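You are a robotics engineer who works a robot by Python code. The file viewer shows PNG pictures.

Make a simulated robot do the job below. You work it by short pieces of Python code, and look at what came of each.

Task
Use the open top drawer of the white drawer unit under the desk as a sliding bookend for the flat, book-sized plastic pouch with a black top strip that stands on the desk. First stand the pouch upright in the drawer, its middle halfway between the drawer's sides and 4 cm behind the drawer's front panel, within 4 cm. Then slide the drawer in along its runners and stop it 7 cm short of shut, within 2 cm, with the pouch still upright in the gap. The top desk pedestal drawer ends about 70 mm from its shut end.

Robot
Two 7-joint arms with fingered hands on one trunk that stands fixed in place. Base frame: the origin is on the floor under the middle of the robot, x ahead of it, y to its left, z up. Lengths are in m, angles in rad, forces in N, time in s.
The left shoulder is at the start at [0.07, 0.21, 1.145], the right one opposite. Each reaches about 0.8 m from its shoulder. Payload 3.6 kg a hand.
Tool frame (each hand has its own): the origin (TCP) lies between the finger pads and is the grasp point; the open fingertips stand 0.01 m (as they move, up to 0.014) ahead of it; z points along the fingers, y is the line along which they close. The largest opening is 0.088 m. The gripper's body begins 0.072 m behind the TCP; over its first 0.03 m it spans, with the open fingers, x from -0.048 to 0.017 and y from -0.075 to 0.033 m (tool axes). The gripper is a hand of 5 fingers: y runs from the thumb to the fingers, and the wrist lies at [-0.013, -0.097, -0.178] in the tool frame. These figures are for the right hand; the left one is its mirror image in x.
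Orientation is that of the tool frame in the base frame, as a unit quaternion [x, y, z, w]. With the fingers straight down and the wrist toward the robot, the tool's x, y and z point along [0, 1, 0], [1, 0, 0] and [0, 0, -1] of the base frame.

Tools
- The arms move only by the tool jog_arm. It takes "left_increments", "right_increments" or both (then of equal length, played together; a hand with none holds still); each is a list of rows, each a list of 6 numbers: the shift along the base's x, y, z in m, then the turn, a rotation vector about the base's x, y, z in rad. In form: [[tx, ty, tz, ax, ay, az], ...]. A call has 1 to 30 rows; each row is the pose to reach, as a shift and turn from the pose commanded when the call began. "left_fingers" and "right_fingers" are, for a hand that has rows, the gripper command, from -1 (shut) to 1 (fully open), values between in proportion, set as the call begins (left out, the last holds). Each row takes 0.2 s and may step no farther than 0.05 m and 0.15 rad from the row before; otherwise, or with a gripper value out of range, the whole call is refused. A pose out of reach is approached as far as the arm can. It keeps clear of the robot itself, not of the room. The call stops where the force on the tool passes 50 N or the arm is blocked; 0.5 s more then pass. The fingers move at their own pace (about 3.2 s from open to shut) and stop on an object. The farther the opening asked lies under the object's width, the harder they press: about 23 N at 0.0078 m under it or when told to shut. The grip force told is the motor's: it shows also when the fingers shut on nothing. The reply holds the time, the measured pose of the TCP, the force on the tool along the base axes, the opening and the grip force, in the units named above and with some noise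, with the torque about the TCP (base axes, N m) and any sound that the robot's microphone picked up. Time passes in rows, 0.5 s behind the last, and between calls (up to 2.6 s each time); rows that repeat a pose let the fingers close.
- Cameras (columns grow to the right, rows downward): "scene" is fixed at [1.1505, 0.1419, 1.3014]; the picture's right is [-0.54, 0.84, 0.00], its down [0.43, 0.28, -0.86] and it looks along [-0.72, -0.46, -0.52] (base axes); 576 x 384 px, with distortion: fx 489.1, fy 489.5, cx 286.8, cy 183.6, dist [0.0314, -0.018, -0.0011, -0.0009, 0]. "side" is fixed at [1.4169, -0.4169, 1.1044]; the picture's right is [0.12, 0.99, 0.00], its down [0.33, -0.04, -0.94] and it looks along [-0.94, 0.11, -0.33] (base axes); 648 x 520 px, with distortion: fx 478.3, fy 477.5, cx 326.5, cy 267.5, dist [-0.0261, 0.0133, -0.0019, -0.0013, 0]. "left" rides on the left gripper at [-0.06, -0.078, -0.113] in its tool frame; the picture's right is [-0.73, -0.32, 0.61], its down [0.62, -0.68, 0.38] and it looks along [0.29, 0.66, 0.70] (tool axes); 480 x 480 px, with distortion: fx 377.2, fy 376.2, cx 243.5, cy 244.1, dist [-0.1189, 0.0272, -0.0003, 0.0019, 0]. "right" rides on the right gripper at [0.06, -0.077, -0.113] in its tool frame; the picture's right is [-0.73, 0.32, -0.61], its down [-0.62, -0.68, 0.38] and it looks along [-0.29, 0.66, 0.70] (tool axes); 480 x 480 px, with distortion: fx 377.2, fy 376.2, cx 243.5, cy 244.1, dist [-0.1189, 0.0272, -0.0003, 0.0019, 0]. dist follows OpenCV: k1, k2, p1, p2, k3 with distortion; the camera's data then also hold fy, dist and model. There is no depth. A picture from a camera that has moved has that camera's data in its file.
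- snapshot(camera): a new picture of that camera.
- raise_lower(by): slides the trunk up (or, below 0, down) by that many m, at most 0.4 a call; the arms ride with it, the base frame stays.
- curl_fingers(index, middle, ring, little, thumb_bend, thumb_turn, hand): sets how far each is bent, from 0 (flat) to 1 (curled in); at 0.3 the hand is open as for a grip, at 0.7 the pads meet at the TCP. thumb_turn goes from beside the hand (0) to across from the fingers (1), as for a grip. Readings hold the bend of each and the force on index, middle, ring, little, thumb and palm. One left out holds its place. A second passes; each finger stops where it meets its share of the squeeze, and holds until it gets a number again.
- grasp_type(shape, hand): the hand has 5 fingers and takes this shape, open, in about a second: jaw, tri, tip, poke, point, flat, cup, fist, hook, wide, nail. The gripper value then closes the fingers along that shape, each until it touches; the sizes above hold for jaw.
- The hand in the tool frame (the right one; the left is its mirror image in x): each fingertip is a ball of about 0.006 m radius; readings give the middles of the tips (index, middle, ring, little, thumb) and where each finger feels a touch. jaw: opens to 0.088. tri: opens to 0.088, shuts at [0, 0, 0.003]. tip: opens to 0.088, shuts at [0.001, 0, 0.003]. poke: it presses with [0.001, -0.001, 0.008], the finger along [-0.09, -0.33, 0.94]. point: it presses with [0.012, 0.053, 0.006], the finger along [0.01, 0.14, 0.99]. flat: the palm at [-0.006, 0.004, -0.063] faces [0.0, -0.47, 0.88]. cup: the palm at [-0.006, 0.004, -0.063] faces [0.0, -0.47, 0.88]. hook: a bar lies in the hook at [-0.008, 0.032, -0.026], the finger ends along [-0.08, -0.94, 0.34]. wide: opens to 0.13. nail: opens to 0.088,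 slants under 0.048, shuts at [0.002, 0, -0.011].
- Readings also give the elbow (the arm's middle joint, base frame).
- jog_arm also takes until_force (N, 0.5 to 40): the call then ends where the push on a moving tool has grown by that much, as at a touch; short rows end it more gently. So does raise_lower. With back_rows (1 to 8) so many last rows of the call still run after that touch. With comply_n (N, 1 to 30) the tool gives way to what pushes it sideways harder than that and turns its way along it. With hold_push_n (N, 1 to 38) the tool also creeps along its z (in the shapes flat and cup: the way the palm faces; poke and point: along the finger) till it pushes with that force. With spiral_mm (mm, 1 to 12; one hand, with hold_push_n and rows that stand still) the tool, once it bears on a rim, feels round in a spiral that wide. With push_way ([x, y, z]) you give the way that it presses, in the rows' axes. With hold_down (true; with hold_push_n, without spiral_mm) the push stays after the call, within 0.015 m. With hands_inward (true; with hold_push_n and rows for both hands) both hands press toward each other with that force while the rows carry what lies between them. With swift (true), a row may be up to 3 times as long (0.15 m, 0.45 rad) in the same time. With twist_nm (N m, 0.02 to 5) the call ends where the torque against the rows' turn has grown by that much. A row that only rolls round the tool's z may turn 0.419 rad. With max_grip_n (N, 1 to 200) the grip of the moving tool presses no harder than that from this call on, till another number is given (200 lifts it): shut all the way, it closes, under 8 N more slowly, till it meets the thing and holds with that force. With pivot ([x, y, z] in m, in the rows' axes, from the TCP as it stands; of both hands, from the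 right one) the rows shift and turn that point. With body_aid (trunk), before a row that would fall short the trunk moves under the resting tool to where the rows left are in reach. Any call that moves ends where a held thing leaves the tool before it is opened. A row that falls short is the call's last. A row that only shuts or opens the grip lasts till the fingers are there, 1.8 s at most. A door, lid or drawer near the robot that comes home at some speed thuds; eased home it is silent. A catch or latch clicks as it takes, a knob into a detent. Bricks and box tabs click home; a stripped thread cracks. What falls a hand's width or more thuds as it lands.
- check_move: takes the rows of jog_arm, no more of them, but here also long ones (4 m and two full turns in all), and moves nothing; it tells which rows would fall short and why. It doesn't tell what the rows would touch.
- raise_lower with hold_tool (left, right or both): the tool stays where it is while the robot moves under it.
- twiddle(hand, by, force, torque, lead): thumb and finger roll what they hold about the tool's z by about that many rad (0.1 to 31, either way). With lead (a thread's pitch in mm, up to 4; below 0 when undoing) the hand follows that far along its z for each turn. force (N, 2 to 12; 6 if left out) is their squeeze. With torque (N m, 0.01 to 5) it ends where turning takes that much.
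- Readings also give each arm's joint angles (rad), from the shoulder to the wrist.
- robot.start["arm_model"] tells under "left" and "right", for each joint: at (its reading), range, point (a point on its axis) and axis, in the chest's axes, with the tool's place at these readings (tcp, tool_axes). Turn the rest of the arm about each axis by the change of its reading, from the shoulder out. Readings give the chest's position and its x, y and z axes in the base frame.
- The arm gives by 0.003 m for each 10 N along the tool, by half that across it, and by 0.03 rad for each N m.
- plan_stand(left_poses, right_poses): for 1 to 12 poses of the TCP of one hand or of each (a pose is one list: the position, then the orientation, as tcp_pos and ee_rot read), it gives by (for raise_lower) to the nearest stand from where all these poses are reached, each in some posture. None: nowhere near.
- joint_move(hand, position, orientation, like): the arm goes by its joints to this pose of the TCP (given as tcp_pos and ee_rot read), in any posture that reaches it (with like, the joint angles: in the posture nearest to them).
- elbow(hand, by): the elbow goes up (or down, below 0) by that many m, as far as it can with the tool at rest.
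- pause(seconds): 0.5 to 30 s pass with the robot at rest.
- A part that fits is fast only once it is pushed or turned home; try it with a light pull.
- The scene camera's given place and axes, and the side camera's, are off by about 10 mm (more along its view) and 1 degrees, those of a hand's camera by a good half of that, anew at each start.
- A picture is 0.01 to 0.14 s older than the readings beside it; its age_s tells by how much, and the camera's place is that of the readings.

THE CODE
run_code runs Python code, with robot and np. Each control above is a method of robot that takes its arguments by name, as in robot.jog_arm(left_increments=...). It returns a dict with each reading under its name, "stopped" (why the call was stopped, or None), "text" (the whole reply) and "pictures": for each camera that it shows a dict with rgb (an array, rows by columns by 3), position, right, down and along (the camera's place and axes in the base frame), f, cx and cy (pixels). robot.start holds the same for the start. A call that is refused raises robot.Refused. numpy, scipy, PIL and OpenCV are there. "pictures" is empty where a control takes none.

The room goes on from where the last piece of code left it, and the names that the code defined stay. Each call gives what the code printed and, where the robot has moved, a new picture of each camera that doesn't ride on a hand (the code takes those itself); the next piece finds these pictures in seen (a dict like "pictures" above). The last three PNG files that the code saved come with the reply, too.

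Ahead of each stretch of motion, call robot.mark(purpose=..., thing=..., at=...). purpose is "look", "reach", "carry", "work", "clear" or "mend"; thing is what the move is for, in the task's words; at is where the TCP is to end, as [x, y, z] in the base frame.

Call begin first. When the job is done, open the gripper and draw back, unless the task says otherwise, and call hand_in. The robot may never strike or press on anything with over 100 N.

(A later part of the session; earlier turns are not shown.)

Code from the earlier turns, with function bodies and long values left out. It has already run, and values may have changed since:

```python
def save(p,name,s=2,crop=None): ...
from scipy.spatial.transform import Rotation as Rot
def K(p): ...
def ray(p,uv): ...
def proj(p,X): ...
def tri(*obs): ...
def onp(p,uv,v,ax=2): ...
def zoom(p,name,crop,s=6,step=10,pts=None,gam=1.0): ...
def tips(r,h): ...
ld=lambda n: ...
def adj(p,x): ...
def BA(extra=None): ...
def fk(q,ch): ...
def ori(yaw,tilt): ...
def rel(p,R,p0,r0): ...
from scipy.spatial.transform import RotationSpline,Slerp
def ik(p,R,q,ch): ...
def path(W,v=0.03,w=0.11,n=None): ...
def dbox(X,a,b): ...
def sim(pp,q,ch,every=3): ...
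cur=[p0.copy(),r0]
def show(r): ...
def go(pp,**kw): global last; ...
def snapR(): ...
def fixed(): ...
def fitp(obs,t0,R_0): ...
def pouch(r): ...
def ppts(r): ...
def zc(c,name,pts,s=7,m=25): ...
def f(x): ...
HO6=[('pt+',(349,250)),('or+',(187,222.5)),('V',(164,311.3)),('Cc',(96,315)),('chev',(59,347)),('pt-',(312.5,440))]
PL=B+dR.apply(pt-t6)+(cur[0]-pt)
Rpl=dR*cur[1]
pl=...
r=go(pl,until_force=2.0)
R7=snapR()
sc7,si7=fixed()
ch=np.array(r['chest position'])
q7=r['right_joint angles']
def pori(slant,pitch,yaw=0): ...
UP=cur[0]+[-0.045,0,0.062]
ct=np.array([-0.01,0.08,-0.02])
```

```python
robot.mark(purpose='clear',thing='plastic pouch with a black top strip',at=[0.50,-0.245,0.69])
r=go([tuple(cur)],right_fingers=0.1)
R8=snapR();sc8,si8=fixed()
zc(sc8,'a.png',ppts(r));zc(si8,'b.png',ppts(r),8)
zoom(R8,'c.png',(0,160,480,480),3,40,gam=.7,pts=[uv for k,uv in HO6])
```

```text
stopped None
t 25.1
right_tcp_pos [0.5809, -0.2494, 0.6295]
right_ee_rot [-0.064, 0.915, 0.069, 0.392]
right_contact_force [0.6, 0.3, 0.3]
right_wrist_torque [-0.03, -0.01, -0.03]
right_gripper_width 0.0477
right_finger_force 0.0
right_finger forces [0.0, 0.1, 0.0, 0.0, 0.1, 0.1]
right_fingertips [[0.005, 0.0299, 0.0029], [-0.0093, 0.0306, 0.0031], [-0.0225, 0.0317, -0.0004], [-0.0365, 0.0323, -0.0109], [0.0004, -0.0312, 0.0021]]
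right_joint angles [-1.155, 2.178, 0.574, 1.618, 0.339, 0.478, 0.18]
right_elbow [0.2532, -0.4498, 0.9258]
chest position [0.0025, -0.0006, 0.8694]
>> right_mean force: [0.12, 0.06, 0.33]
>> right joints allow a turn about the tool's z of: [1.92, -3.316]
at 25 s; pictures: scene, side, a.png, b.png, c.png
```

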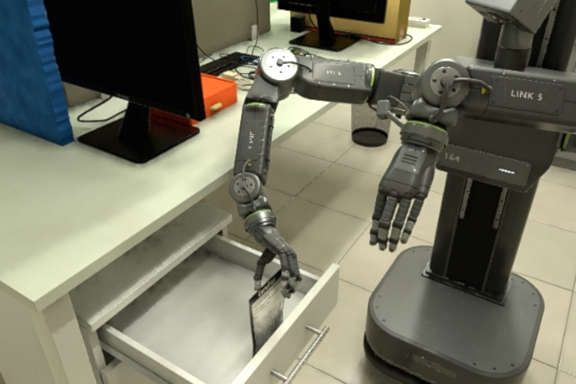

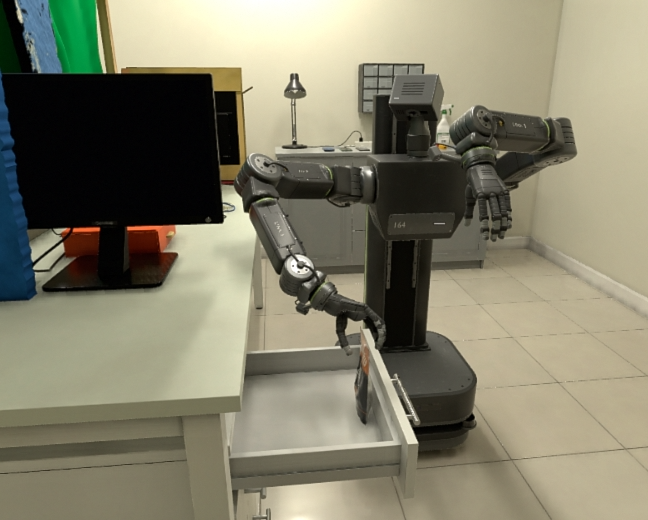

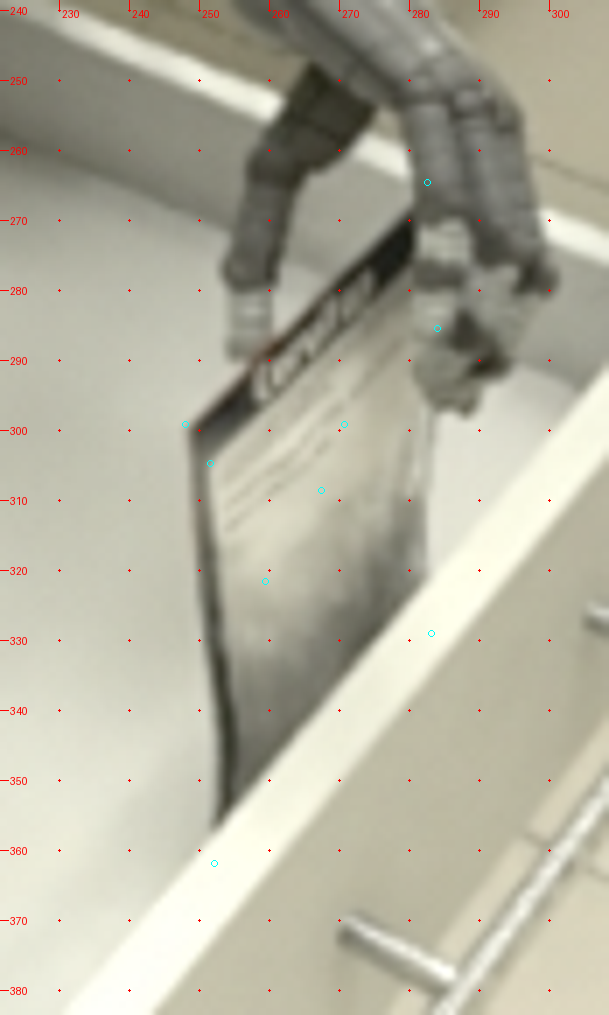

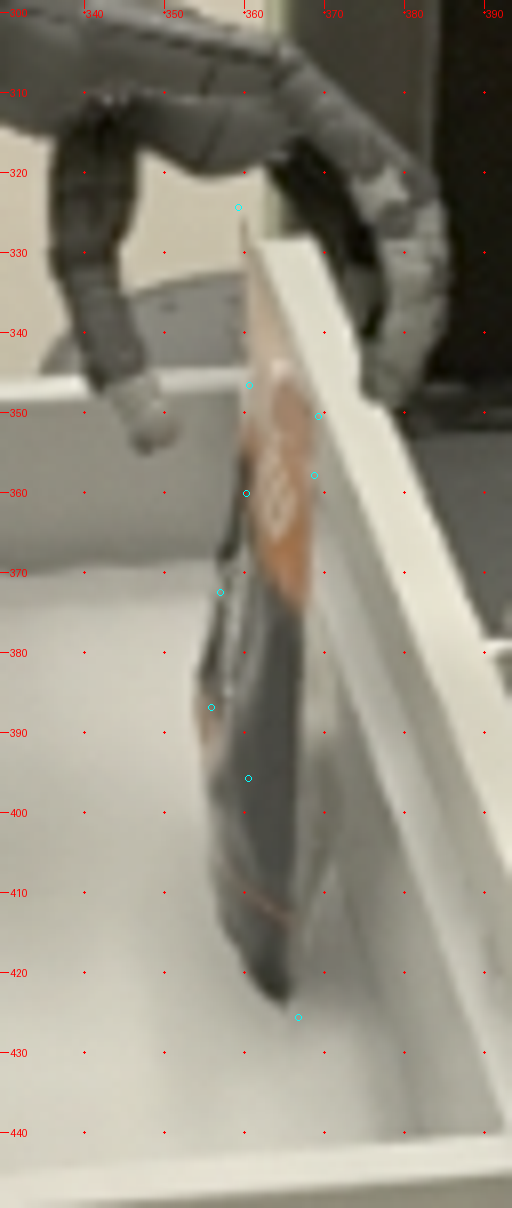

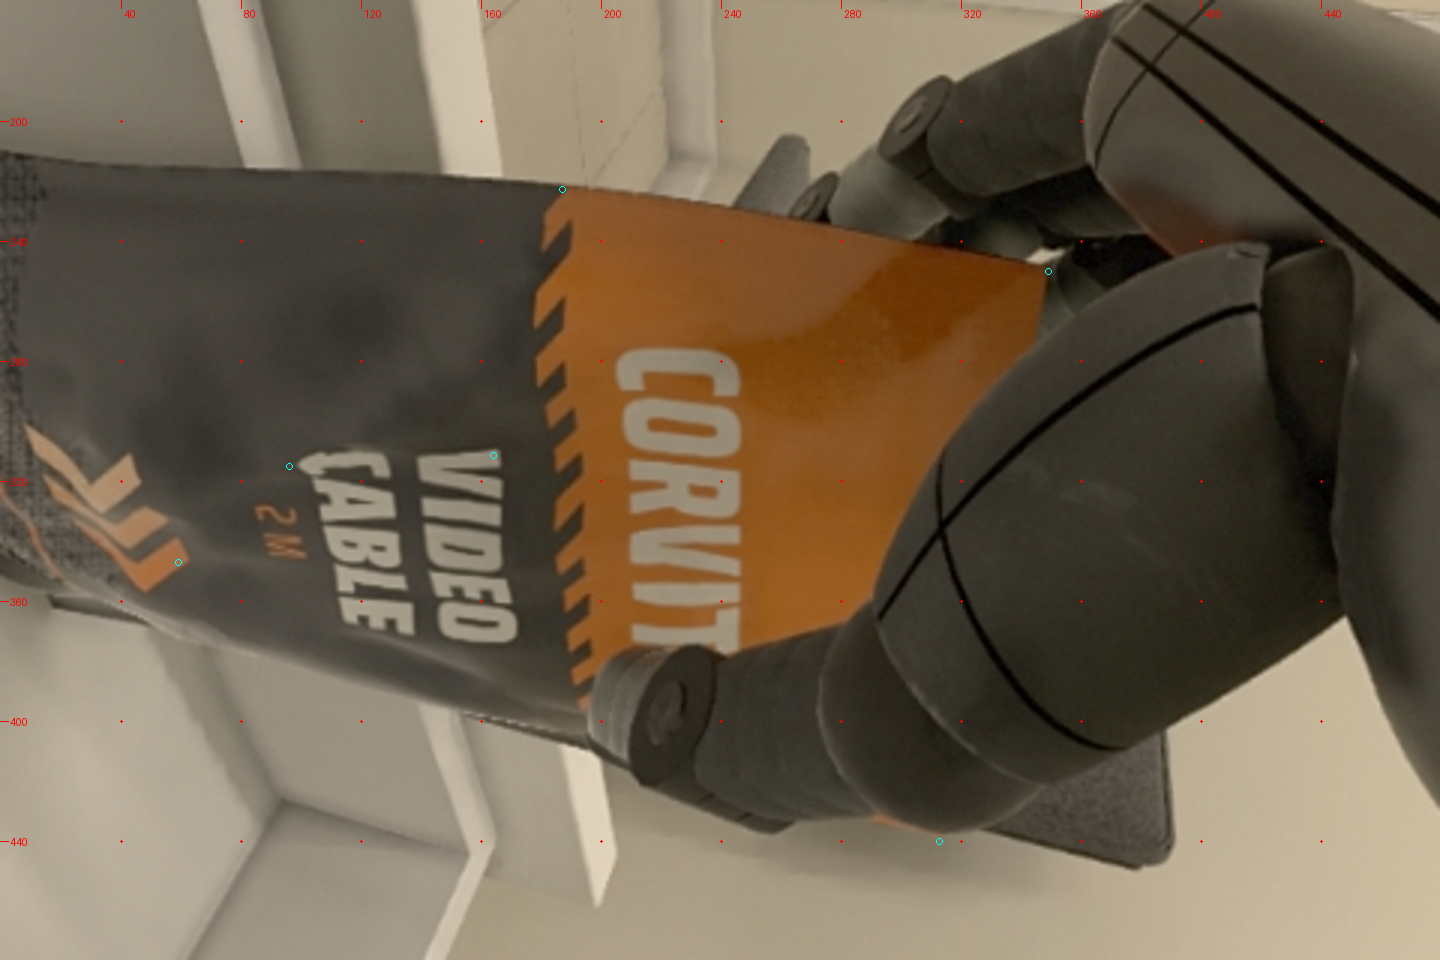

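```python
Rk=pori(20,54);A=np.array([0.455,-0.186,0.553])-Rk.apply(ct);H=A+[0,0,0.058];print(A,H)
ph=path([tuple(cur),([0.535,-0.251,0.668],Rpl),(H,Rk)],v=0.025,w=0.11)
q=sim(ph,r['right_joint angles'],ch)
q=sim([(A,Rk)],q,ch)
Re=pori(20,68);E=np.array([0.455,-0.423,0.553])-Re.apply(ct)
q=sim(path([(A,Rk),(E,Re)]),q,ch)
print(robot.check_move(right_increments=[rel(p,R,*cur) for p,R in ph+[(A,Rk),(E,Re)]])['text'])
```

```text
[ 0.42748775 -0.24920316  0.59935123] [ 0.42748775 -0.24920316  0.65735123]
0 [ 0.577 -0.252  0.635] e0.00 [-1.14  2.17  0.56  1.63  0.33  0.48  0.18] elb [ 0.25 -0.45  0.92] mon 0.092 desk 0.082 cam 0.264
3 [ 0.534 -0.251  0.668] e0.00 [-0.87  2.07  0.38  1.85  0.25  0.42  0.26] elb [ 0.21 -0.47  0.95] mon 0.102 desk 0.098 cam 0.238
6 [ 0.496 -0.25   0.668] e0.00 [-0.65  2.07  0.18  2.04  0.22  0.26  0.31] elb [ 0.18 -0.48  0.97] mon 0.126 desk 0.115 cam 0.238
9 [ 0.463 -0.25   0.667] e0.00 [-0.5   2.27  0.02  2.25  0.3  -0.02  0.42] elb [ 0.19 -0.44  1.03] mon 0.164 desk 0.167 cam 0.249
12 [ 0.439 -0.249  0.663] e0.01 [-0.54  2.57  0.15  2.36  0.88 -0.38  0.22] elb [ 0.23 -0.37  1.08] mon 0.209 desk 0.237 cam 0.286
15 [ 0.428 -0.249  0.658] e0.00 [-0.8   2.57  0.53  2.27  1.31 -0.99  0.04] elb [ 0.28 -0.36  1.04] mon 0.191 desk 0.270 cam 0.334
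16 [ 0.427 -0.249  0.657] e0.00 [-0.85  2.57  0.59  2.24  1.33 -1.08  0.04] elb [ 0.29 -0.36  1.03] mon 0.187 desk 0.268 cam 0.340
0 [ 0.427 -0.249  0.599] e0.00 [-1.06  2.57  0.6   2.2   1.14 -1.09  0.14] elb [ 0.31 -0.36  0.98] mon 0.175 desk 0.233 cam 0.362
0 [ 0.427 -0.257  0.6  ] e0.00 [-1.05  2.55  0.59  2.2   1.14 -1.09  0.13] elb [ 0.31 -0.37  0.98] mon 0.172 desk 0.229 cam 0.356
3 [ 0.426 -0.321  0.604] e0.00 [-0.97  2.43  0.45  2.2   1.07 -1.09  0.03] elb [ 0.28 -0.4   0.98] mon 0.158 desk 0.199 cam 0.308
6 [ 0.424 -0.4    0.608] e0.00 [-0.87  2.3   0.28  2.16  1.   -1.07 -0.1 ] elb [ 0.25 -0.43  0.98] mon 0.148 desk 0.144 cam 0.254
9 [ 0.423 -0.464  0.612] e0.00 [-0.79  2.21  0.14  2.08  0.94 -1.04 -0.22] elb [ 0.22 -0.45  0.98] mon 0.135 desk 0.091 cam 0.217
10 [ 0.423 -0.472  0.612] e0.00 [-0.78  2.2   0.12  2.07  0.94 -1.03 -0.23] elb [ 0.22 -0.45  0.98] mon 0.133 desk 0.085 cam 0.213
every row is in reach
right fingertips at the last pose, as now bent (base frame): [[0.428, -0.462, 0.583], [0.442, -0.462, 0.588], [0.454, -0.459, 0.593], [0.465, -0.449, 0.6], [0.413, -0.484, 0.639]]
at 25 s; pictures: scene, side
```

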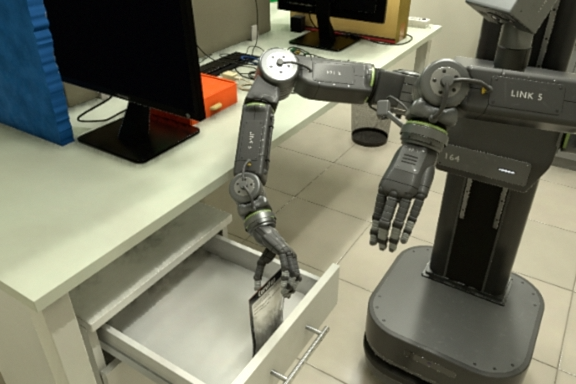

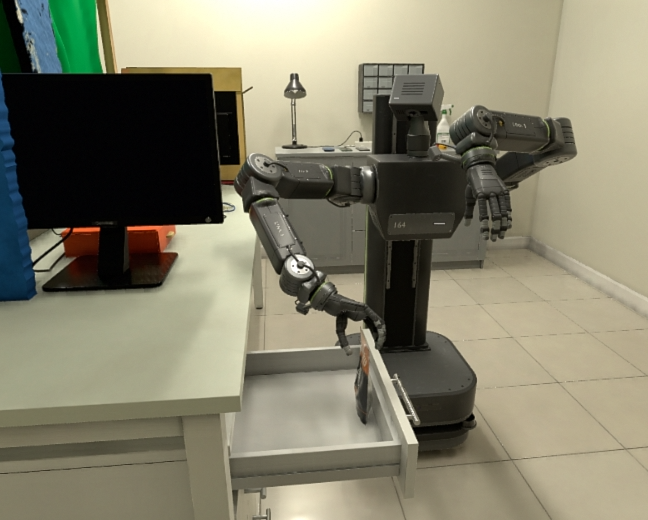

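```python
robot.mark(purpose='reach',thing='top drawer of the white drawer unit',at=A.tolist())
r=go(ph,right_fingers=1.0)
if not r['stopped']:
    r=robot.grasp_type(shape='flat',hand='right');show(r)
print(tips(r,'right').round(3))
R9=snapR();sc9,si9=fixed()
zoom(sc9,'a.png',(180,170,400,384),4,20,gam=.7);zoom(si9,'b.png',(220,240,440,520),4,20,gam=.7);zoom(R9,'c.png',(0,0,480,480),2,40,gam=.7)
```

```text
Traceback (most recent call last):
  File "code25", line 3, in <module>
    r=go(ph,right_fingers=1.0)
  File "code8", line 9, in go
    r=robot.jog_arm(right_increments=[[float(x) for x in rel(p,R,*cur)] for p,R in pp],**kw)
Refused: row 14 steps farther than a row can; nothing moved
at 25 s; pictures: scene, side
```

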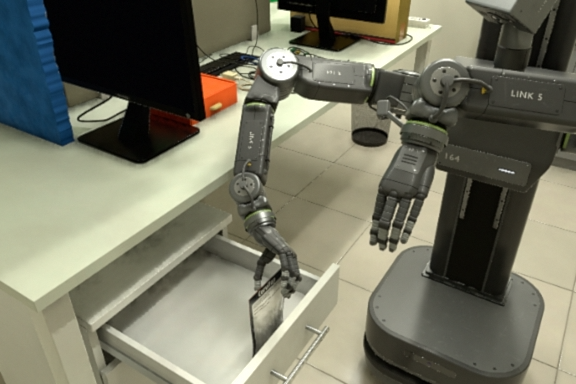

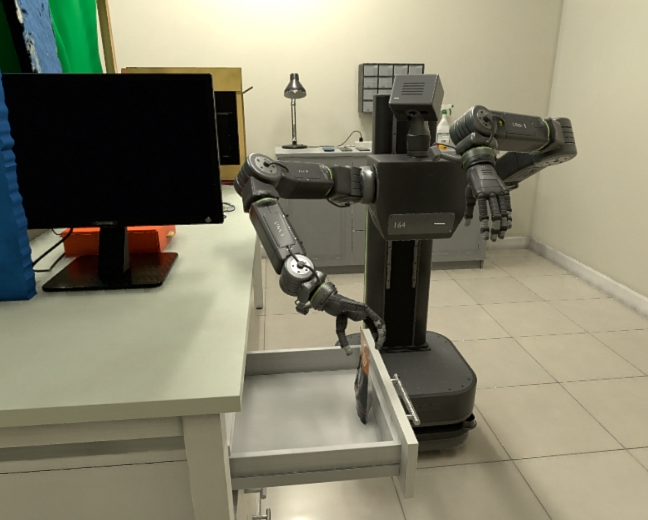

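```python
mid=Slerp([0,1],Rot.concatenate([Rpl,Rk]))(0.3)
ph=path([tuple(cur),([0.535,-0.251,0.668],Rpl),([0.485,-0.25,0.668],mid),(H,Rk)],v=0.025,w=0.10)
print(len(ph),max((b[1]*a[1].inv()).magnitude() for a,b in zip(ph,ph[1:])))
robot.mark(purpose='reach',thing='top drawer of the white drawer unit',at=A.tolist())
r=go(ph,right_fingers=1.0)
if not r['stopped']:
    r=robot.grasp_type(shape='flat',hand='right');show(r)
print(tips(r,'right').round(3))
R9=snapR();sc9,si9=fixed()
zoom(sc9,'a.png',(180,170,400,384),4,20,gam=.7);zoom(si9,'b.png',(220,240,440,520),4,20,gam=.7);zoom(R9,'c.png',(0,0,480,480),2,40,gam=.7)
```

```text
18 0.12247309554269852
stopped None
t 29.3
right_tcp_pos [0.4263, -0.2478, 0.6569]
right_ee_rot [0.079, 0.878, -0.446, 0.154]
right_contact_force [0.4, -0.4, 0.3]
right_wrist_torque [-0.01, 0.01, -0.01]
right_gripper_width 0.0878
right_finger_force 0.1
right_finger forces [0.1, 0.0, 0.0, 0.0, 0.1, 0.0]
right_fingertips [[0.0047, 0.0489, 0.0019], [-0.0091, 0.05, 0.0029], [-0.0238, 0.0497, 0.0009], [-0.0363, 0.0483, -0.0155], [-0.0002, -0.0496, 0.0006]]
right_joint angles [-0.859, 2.562, 0.606, 2.253, 1.326, -1.093, 0.045]
right_elbow [0.29, -0.3649, 1.0255]
chest position [0.0018, -0.0009, 0.8691]
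>> right joints allow a turn about the tool's z of: [0.698, -0.698]
stopped None
t 30.2
right_tcp_pos [0.4263, -0.2475, 0.657]
right_ee_rot [0.078, 0.878, -0.447, 0.155]
right_contact_force [-0.3, -0.4, 0.3]
right_wrist_torque [-0.01, -0.01, 0.05]
right_gripper_width 0.0001
right_finger_force 0.1
right_finger forces [0.0, 0.1, 0.0, 0.0, 0.0, 0.0]
right_fingertips [[0.0104, 0.0801, -0.0194], [-0.009, 0.0862, -0.0129], [-0.0277, 0.08, -0.0165], [-0.0453, 0.0593, -0.0253], [0.0423, 0.0431, -0.0366]]
right_joint angles [-0.859, 2.564, 0.606, 2.253, 1.326, -1.094, 0.049]
right_elbow [0.2878, -0.3629, 1.0271]
chest position [0.0018, -0.0008, 0.8691]
[[ 0.435 -0.185  0.603]
 [ 0.456 -0.186  0.602]
 [ 0.471 -0.187  0.615]
 [ 0.48  -0.192  0.641]
 [ 0.391 -0.193  0.63 ]]
at 30 s; pictures: scene, side, a.png, b.png, c.png
```

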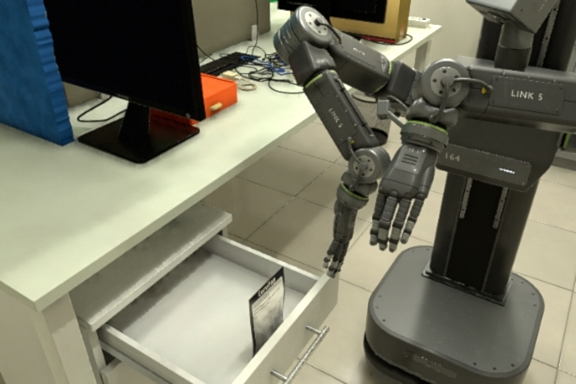

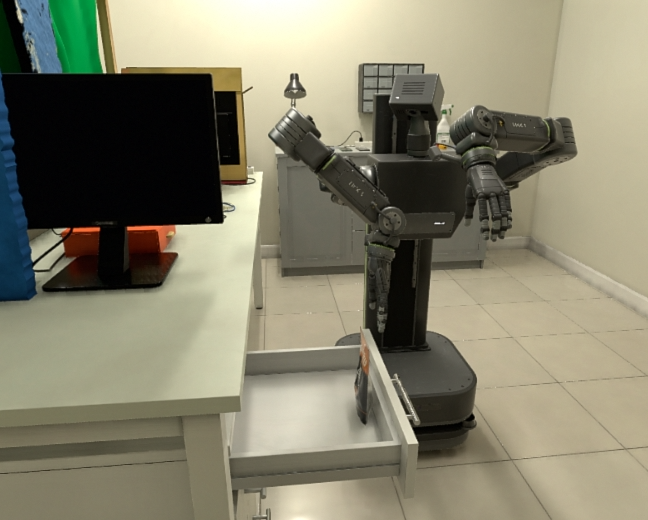

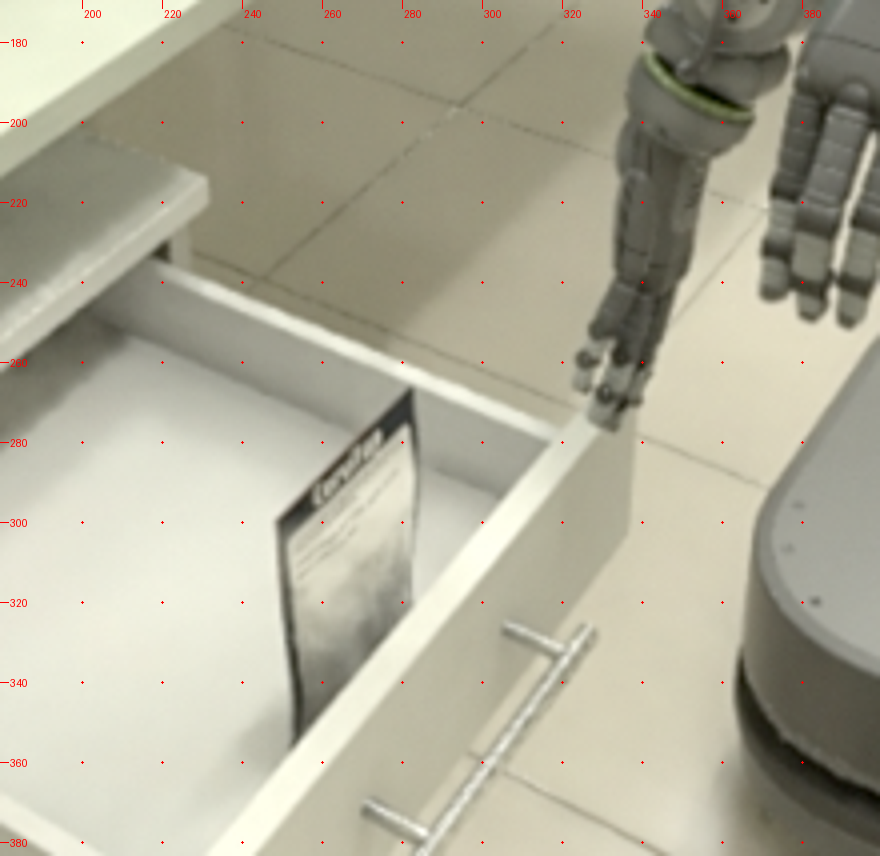

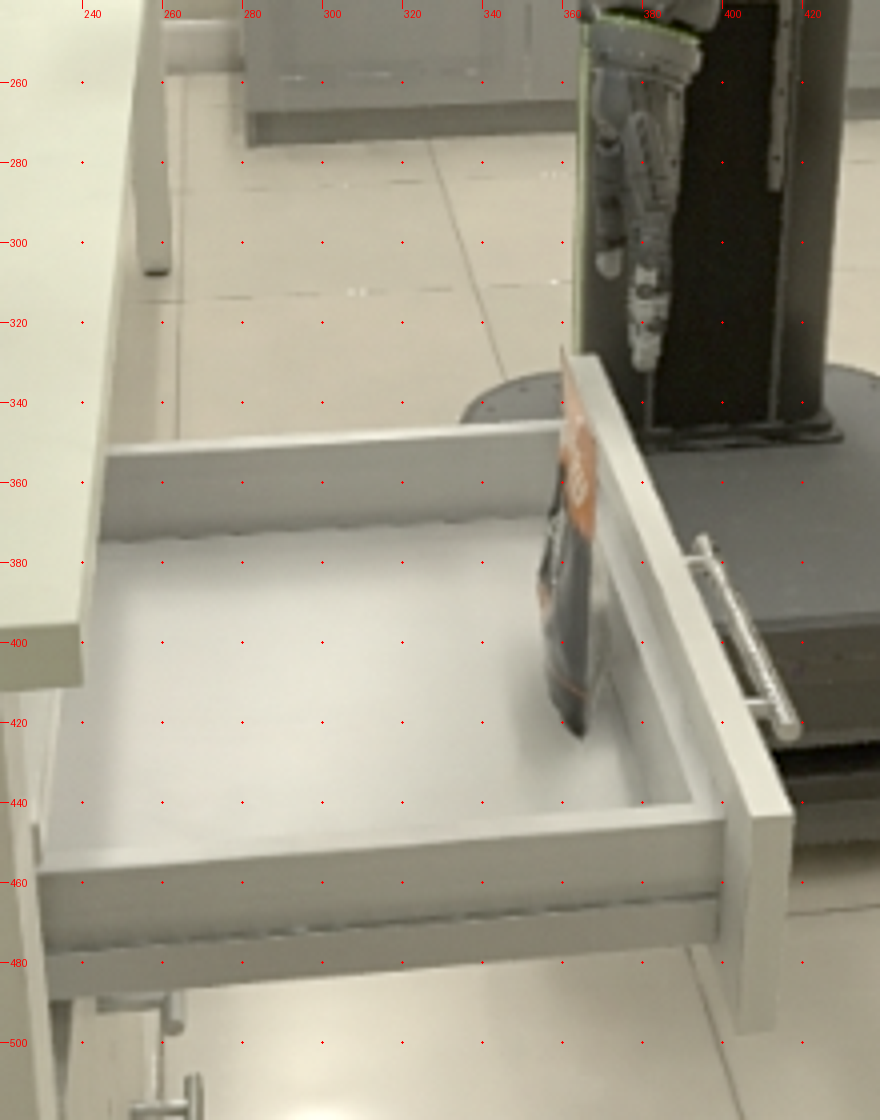

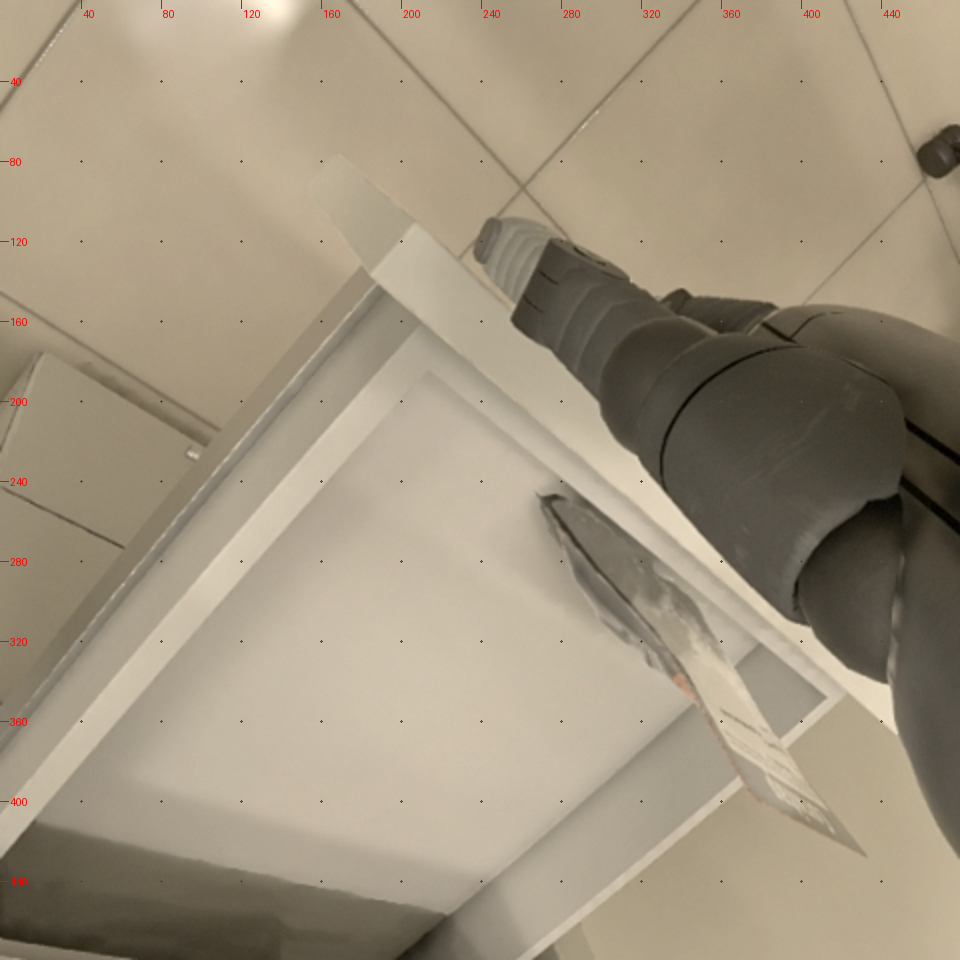

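```python
print('panel',onp(R9,(206,110.5),0.5765),onp(R9,(185,135.5),0.5765),'inner',onp(R9,(212.5,184),0.550),onp(R9,(412.5,348),0.550))
t9,Rq9=fitp([(R9,'pt+',(433,427.5),2),(R9,'pb+',(267,245),2),(sc9,'pt-',(248.3,299.7),.7),(sc9,'pt+',(282.7,265.5),.7),(sc9,'pl-',(251.5,305),.7),(si9,'pb-',(365,425),.7),(si9,'pt+',(359.7,325),1)],np.array([.597,-.254,.492]),Rot.from_euler('z',90,degrees=True))
tipm=np.array([0.0,0.083,-0.016])
def pp_(y,pitch,z=0.555,x=0.45):
    R=pori(20,pitch);return (np.array([x,y,z])-R.apply(tipm),R)
st=np.array([3,3,3,4,5.5,7,8.5,10,11,12,12,12,12,12,12,12,12,12,12,11,10,8,6,4,2.])*1e-3
y0=-0.187;y1=-0.195-0.208
ys=y0+np.cumsum(st)/st.sum()*(y1-y0)
pu=path([tuple(cur),pp_(y0,58)],n=5)+[pp_(y,58+10*min(1,(y0-y)/0.10)) for y in ys]
print(len(pu),ys.round(3))
for i in (4,7,12,29): print((pu[i][0]+pu[i][1].apply(np.array(r['right_fingertips']))).round(3).tolist())
print(robot.check_move(right_increments=[rel(p,R,*cur) for p,R in pu])['text'])
q=sim(pu,r['right_joint angles'],ch,4)
```

```text
panel [ 0.3911 -0.2001  0.5765] [ 0.3915 -0.2159  0.5765] inner [ 0.4345 -0.2295  0.55  ] [ 0.7705 -0.2286  0.55  ]
res [-22.8 -10.    0.6   3.9  -0.8   0.9   0.1  -2.6  -0.3   0.6   0.2  -2.1
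   2.6  -3.4]
bottom [ 0.5981 -0.2554  0.4995] axes [[ 0.01   0.999 -0.039]
 [-1.     0.011  0.03 ]
 [ 0.03   0.038  0.999]]
30 [-0.19  -0.193 -0.196 -0.2   -0.206 -0.212 -0.221 -0.231 -0.242 -0.254
 -0.266 -0.278 -0.29  -0.302 -0.314 -0.326 -0.338 -0.35  -0.362 -0.373
 -0.383 -0.391 -0.397 -0.401 -0.403]
[[0.439, -0.186, 0.555], [0.46, -0.188, 0.554], [0.475, -0.188, 0.567], [0.484, -0.192, 0.594], [0.395, -0.191, 0.583]]
[[0.439, -0.195, 0.555], [0.46, -0.197, 0.554], [0.475, -0.197, 0.567], [0.484, -0.2, 0.594], [0.395, -0.199, 0.583]]
[[0.439, -0.229, 0.555], [0.46, -0.232, 0.554], [0.475, -0.232, 0.567], [0.484, -0.234, 0.594], [0.395, -0.231, 0.583]]
[[0.439, -0.401, 0.555], [0.46, -0.405, 0.554], [0.475, -0.404, 0.567], [0.484, -0.403, 0.594], [0.395, -0.399, 0.583]]
every row is in reach
right fingertips at the last pose, as now bent (base frame): [[0.439, -0.4, 0.555], [0.459, -0.404, 0.555], [0.474, -0.402, 0.567], [0.483, -0.403, 0.595], [0.396, -0.398, 0.583]]
0 [ 0.428 -0.249  0.652] e0.00 [-0.88  2.57  0.6   2.24  1.31 -1.09  0.05] elb [ 0.29 -0.36  1.02] mon 0.185 desk 0.266 cam 0.343
4 [ 0.429 -0.245  0.613] e0.00 [-1.1   2.57  0.7   2.18  1.19 -1.23  0.12] elb [ 0.32 -0.36  0.97] mon 0.174 desk 0.235 cam 0.369
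8 [ 0.428 -0.256  0.614] e0.00 [-1.09  2.55  0.68  2.18  1.18 -1.24  0.11] elb [ 0.31 -0.37  0.97] mon 0.171 desk 0.232 cam 0.361
12 [ 0.427 -0.284  0.617] e0.00 [-1.06  2.51  0.63  2.19  1.15 -1.26  0.08] elb [ 0.31 -0.38  0.97] mon 0.165 desk 0.222 cam 0.342
16 [ 0.426 -0.325  0.621] e0.00 [-1.03  2.46  0.54  2.18  1.11 -1.29  0.04] elb [ 0.29 -0.39  0.98] mon 0.159 desk 0.207 cam 0.315
20 [ 0.426 -0.372  0.622] e0.00 [-0.96  2.34  0.44  2.17  1.04 -1.25 -0.06] elb [ 0.27 -0.42  0.97] mon 0.153 desk 0.171 cam 0.278
24 [ 0.426 -0.419  0.622] e0.00 [-0.88  2.22  0.34  2.14  0.98 -1.2  -0.18] elb [ 0.24 -0.45  0.97] mon 0.142 desk 0.127 cam 0.241
28 [ 0.426 -0.447  0.622] e0.00 [-0.83  2.15  0.27  2.11  0.96 -1.16 -0.26] elb [ 0.22 -0.46  0.97] mon 0.136 desk 0.102 cam 0.221
29 [ 0.426 -0.449  0.622] e0.00 [-0.83  2.15  0.27  2.11  0.96 -1.16 -0.26] elb [ 0.22 -0.46  0.97] mon 0.136 desk 0.100 cam 0.220
at 30 s; pictures: scene, side
```

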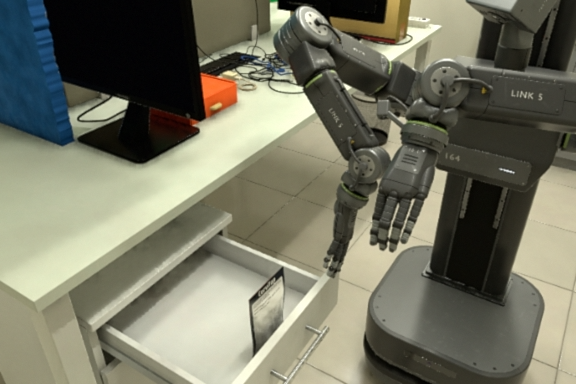

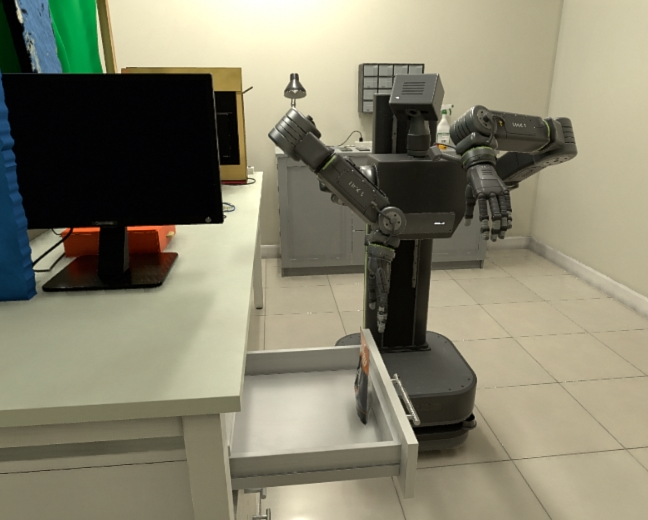

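```python
t9,Rq9=fitp([(R9,'pt-',(433,427.5),2),(R9,'pt+',(376,396),3),(R9,'pb+',(267,245),2),(sc9,'pt-',(248.3,299.7),.7),(sc9,'pt+',(282.7,265.5),.7),(sc9,'pl-',(251.5,305),.7),(si9,'pb-',(365,425),.7),(si9,'pt+',(359.7,325),1)],np.array([.597,-.254,.492]),Rot.from_euler('z',90,degrees=True))
assert Rq9.as_matrix()[2,2]>0.999 and abs(t9[1]+0.254)<0.005
y0=-0.186;ys=y0+np.cumsum(st)/st.sum()*(y1-y0)
pu=path([tuple(cur),pp_(y0,58,.556)],n=5)+[pp_(y,58+7*min(1,(y0-y)/0.10),.556) for y in ys]
robot.mark(purpose='work',thing='top drawer of the white drawer unit',at=pp_(-0.425,65,.556)[0].tolist())
r=go(pu)
print(tips(r,'right').round(4))
R10=snapR();sc10,si10=fixed()
zoom(sc10,'a.png',(70,170,300,384),5,20,gam=.8);zoom(si10,'b.png',(210,300,350,520),5,10,gam=.8);zoom(R10,'c.png',(0,0,480,480),3,20,gam=.8)
```

```text
res [-0.8  0.6 -0.7  0.3 -0.3  1.  -0.3  0.2  1.  -0.7  0.3  0.5  0.6  0.8
  1.4 -1. ]
bottom [ 0.5982 -0.2542  0.4933] axes [[ 0.023  1.    -0.018]
 [-1.     0.023  0.001]
 [ 0.001  0.017  1.   ]]
stopped None
t 36.9
right_tcp_pos [0.4271, -0.4508, 0.6209]
right_ee_rot [0.09, 0.835, -0.524, 0.145]
right_contact_force [-0.6, 2.8, 1.0]
right_wrist_torque [0.16, 0.0, 0.11]
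right_gripper_width 0.0001
right_finger_force 0.2
right_finger forces [0.8, 1.5, 0.3, 0.1, 0.1, 0.0]
right_fingertips [[0.0099, 0.0817, -0.0205], [-0.0089, 0.0895, -0.0159], [-0.0268, 0.0823, -0.0201], [-0.0461, 0.0623, -0.0282], [0.0343, 0.0477, -0.039]]
right_joint angles [-0.742, 2.159, 0.18, 2.114, 0.991, -1.056, -0.293]
right_elbow [0.2088, -0.4616, 0.978]
chest position [0.0015, -0.0011, 0.8692]
>> right_touch: [[0.0101, 0.0793, -0.0145], [-0.0098, 0.0872, -0.0125], [-0.027, 0.0794, -0.0146], -, -]
>> right joints allow a turn about the tool's z of: [0.873, -1.222]
[[ 0.4394 -0.3968  0.5567]
 [ 0.4602 -0.3975  0.5545]
 [ 0.4742 -0.3968  0.5683]
 [ 0.4852 -0.3982  0.5951]
 [ 0.4034 -0.395   0.5849]]
at 37 s; pictures: scene, side, a.png, b.png, c.png
```

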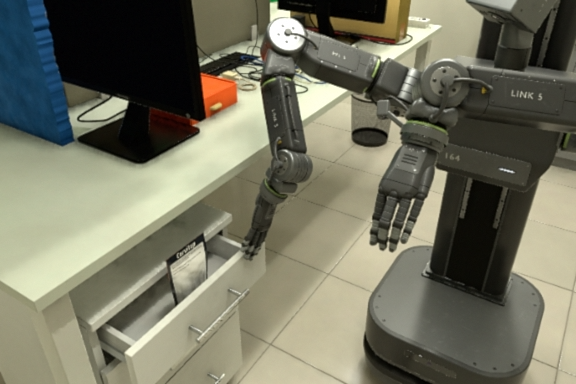

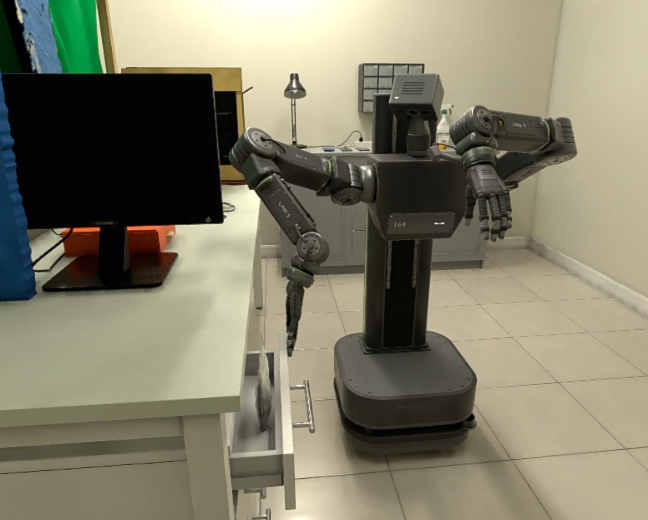

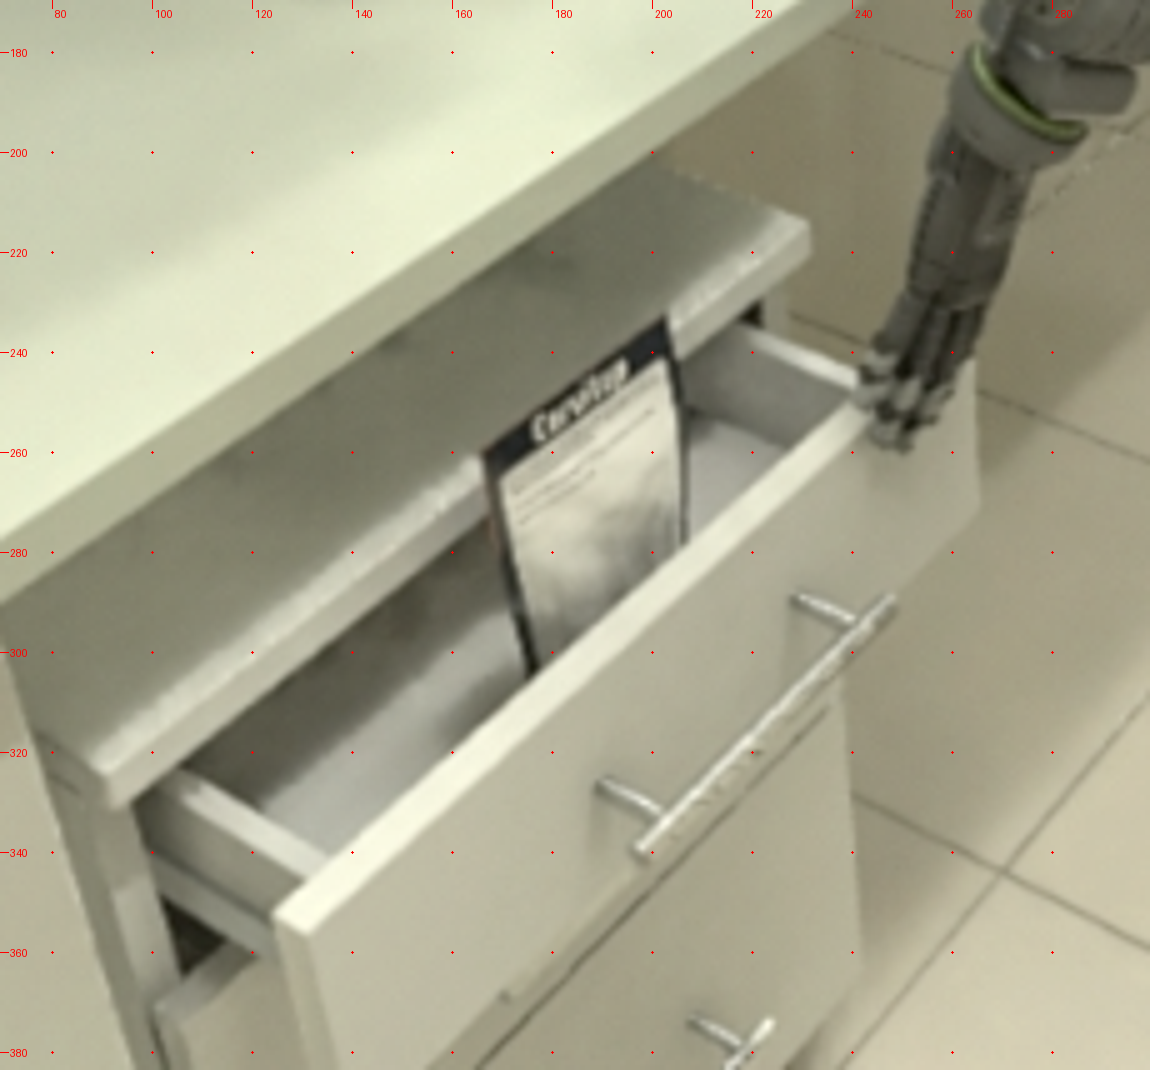

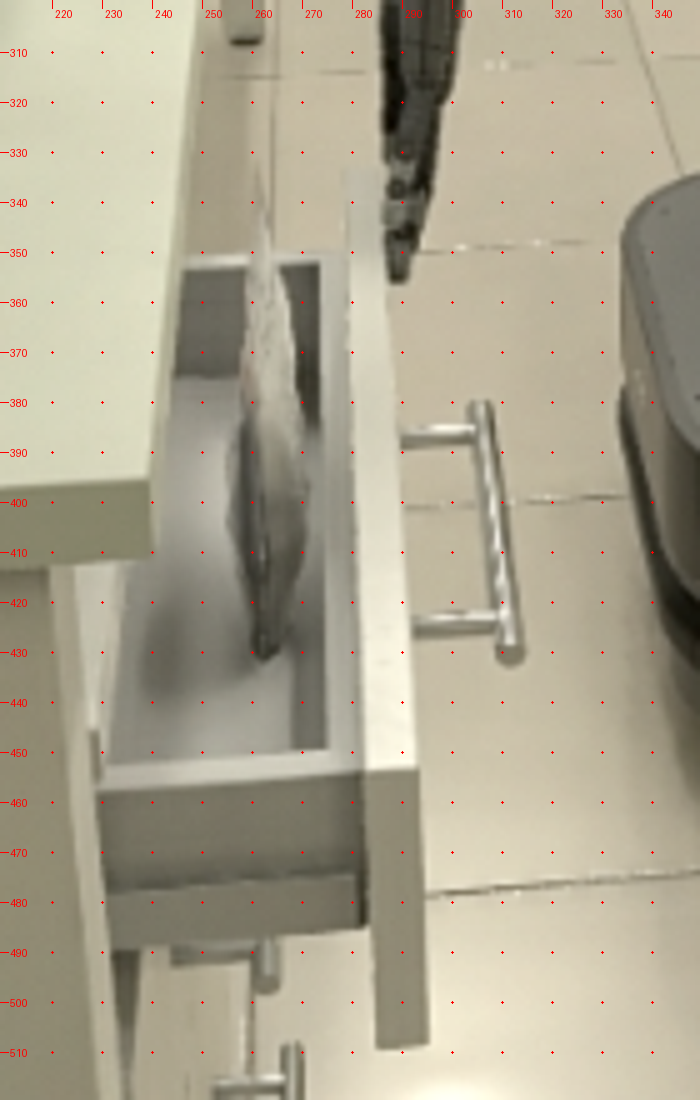

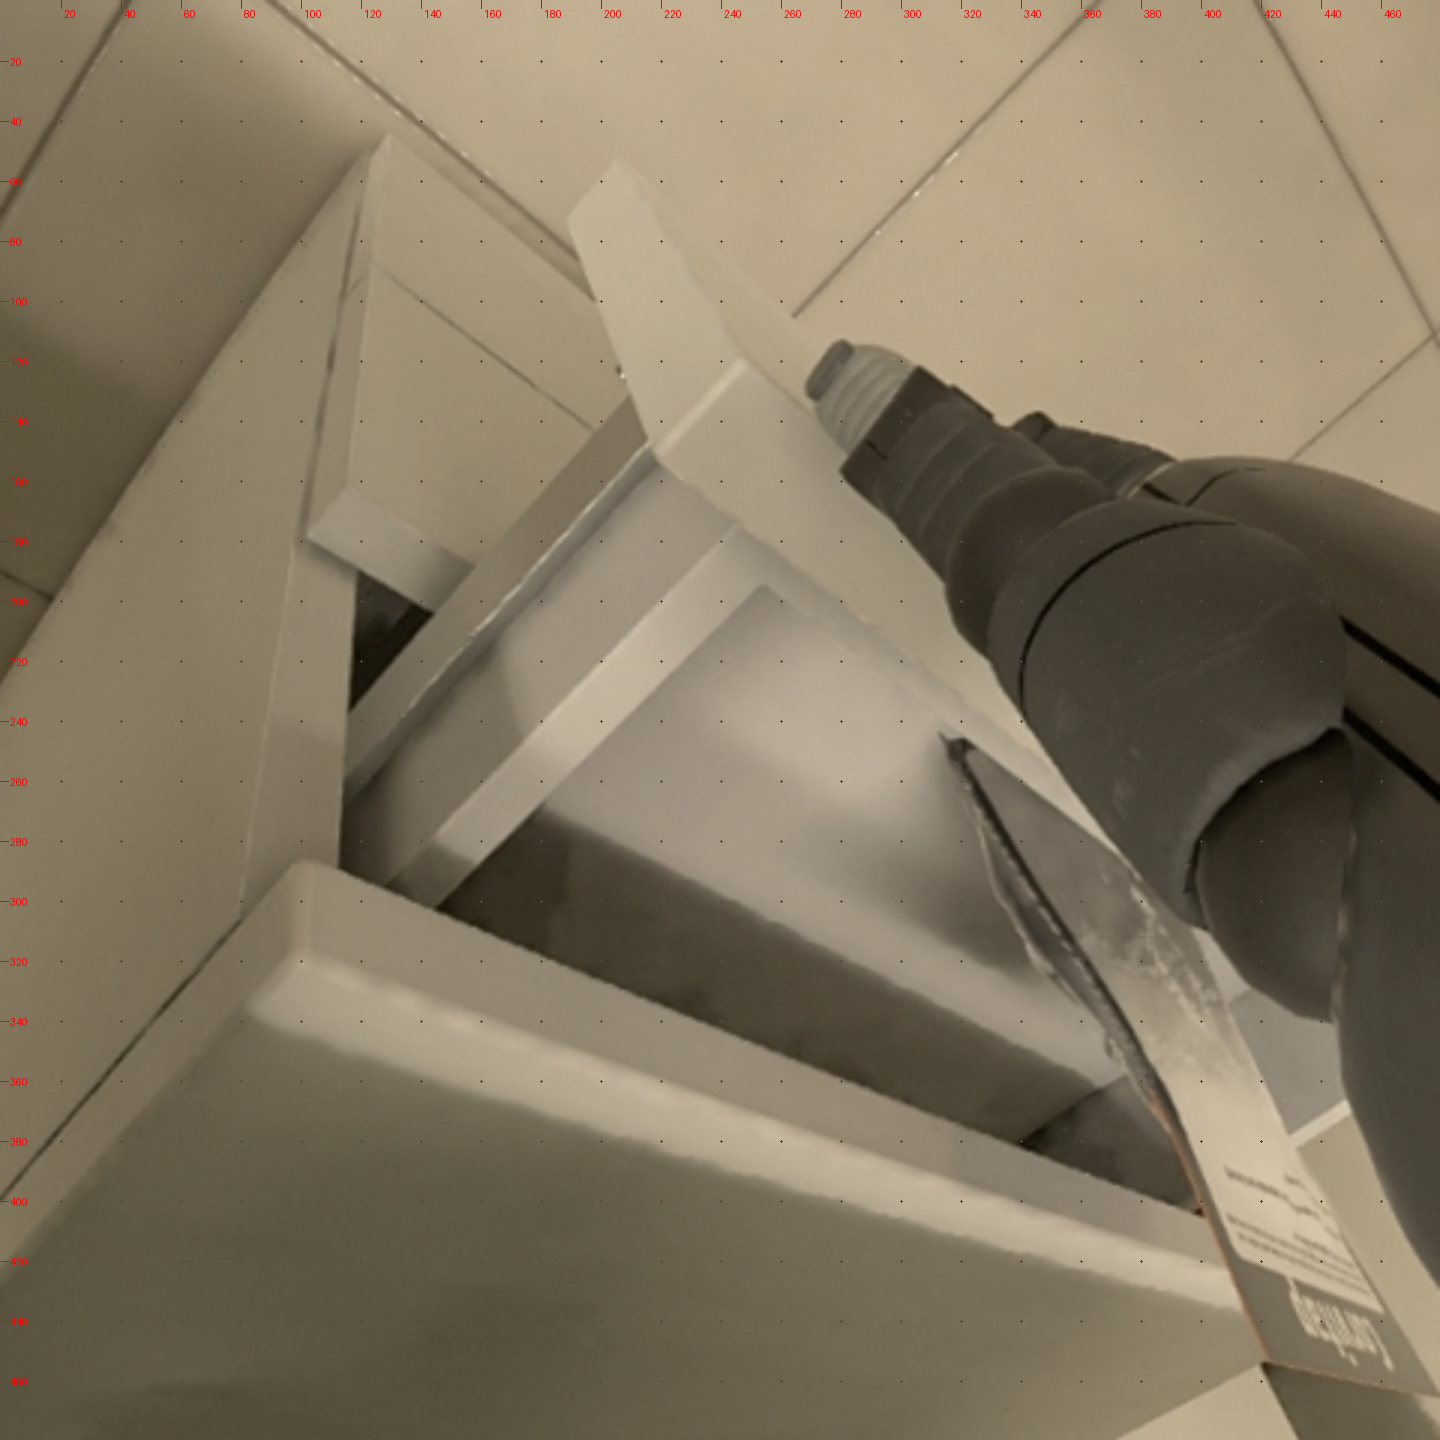

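```python
print('hand: top outer',onp(R10,(247,119),0.5765),'inner',onp(R10,(218,151),0.5765))
xx=onp(R10,(247,119),0.5765)[0]
print('hand: bottom outer',onp(R10,(205,52),xx,0),onp(R10,(188,73),xx,0),'2nd',onp(R10,(116,161),xx,0),onp(R10,(101,179),xx,0),'unit top',onp(R10,(99.5,286),xx,0),onp(R10,(99,318),xx,0))
print('scene',onp(sc10,(131,356.5),0.805,0),onp(sc10,(124,353),0.805,0),'2nd',onp(sc10,(101,371),0.805,0))
print('side',onp(si10,(293,453),0.8056,0),'handles',onp(si10,(311.5,430),0.6825,0),onp(si10,(263,496),0.6825,0))
t10,Rq10=fitp([(R10,'pt+',(422,453.5),3),(R10,'pb+',(312.5,243.5),2),(sc10,'pt-',(165.5,259.7),.7),(sc10,'pt+',(202.7,231.7),.7),(sc10,'pl-',(169.7,265.3),.7),(si10,'pb-',(262.5,432),.7),(si10,'pt+',(261,331),1)],np.array([.597,-.456,.492]),Rot.from_euler('z',90,degrees=True))
print('pouch front',onp(si10,(257.5,372),0.6,0),onp(si10,(258,360),0.6,0),onp(si10,(254.5,398),0.6,0))
```

```text
hand: top outer [ 0.3908 -0.4009  0.5765] inner [ 0.3911 -0.4177  0.5765]
hand: bottom outer [ 0.3908 -0.4015  0.4606] [ 0.3908 -0.4181  0.4621] 2nd [ 0.3908 -0.4969  0.4619] [ 0.3908 -0.5163  0.46  ] unit top [ 0.3908 -0.5019  0.5809] [ 0.3908 -0.5     0.6017]
scene [ 0.805  -0.4045  0.5744] [ 0.805  -0.4231  0.5717] 2nd [ 0.805  -0.518   0.4576]
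side [ 0.8056 -0.405   0.5768] handles [ 0.6825 -0.3665  0.5205] [ 0.6825 -0.4641  0.3722]
res [-0.9  0.2 -0.2  0.5 -0.8  0.2  1.6 -0.9 -0.   0.2  0.4  1.4  1.2 -1.9]
bottom [ 0.5957 -0.4545  0.4932] axes [[ 0.032  0.999 -0.005]
 [-0.999  0.032  0.007]
 [ 0.007  0.004  1.   ]]
pouch front [ 0.6    -0.4637  0.6022] [ 0.6    -0.4612  0.6288] [ 0.6    -0.4729  0.5431]
at 37 s; pictures: none, as the robot has not moved
```

```python
tg=cur[0]+[0,-0.027,0]
robot.mark(purpose='work',thing='top drawer of the white drawer unit',at=tg.tolist())
r=go(path([tuple(cur),(tg,cur[1])],n=9))
R11=snapR();sc11,si11=fixed()
zoom(sc11,'a.png',(70,170,300,384),5,20,gam=.8);zoom(si11,'b.png',(210,300,350,520),5,10,gam=.8);zoom(R11,'c.png',(0,0,480,480),3,20,gam=.8)
```

```text
stopped None
t 39.3
right_tcp_pos [0.4252, -0.4778, 0.6198]
right_ee_rot [0.09, 0.834, -0.524, 0.146]
right_contact_force [-1.1, 2.3, 0.7]
right_wrist_torque [0.22, 0.01, 0.11]
right_gripper_width 0.0809
right_finger_force 0.1
right_finger forces [0.7, 2.0, 0.0, 0.0, 0.0, 0.0]
right_fingertips [[0.0105, 0.0815, -0.0214], [-0.0095, 0.0893, -0.0166], [-0.027, 0.0831, -0.0223], [-0.0461, 0.0623, -0.0282], [0.0343, 0.0477, -0.039]]
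right_joint angles [-0.684, 2.107, 0.112, 2.073, 0.981, -1.018, -0.372]
right_elbow [0.1908, -0.4733, 0.976]
chest position [0.0015, -0.0011, 0.8692]
>> right_touch: [[0.0103, 0.0789, -0.0176], [-0.0097, 0.0877, -0.0124], -, -, -]
>> right joints allow a turn about the tool's z of: [1.047, -1.222]
at 39 s; pictures: scene, side, a.png, b.png, c.png
```

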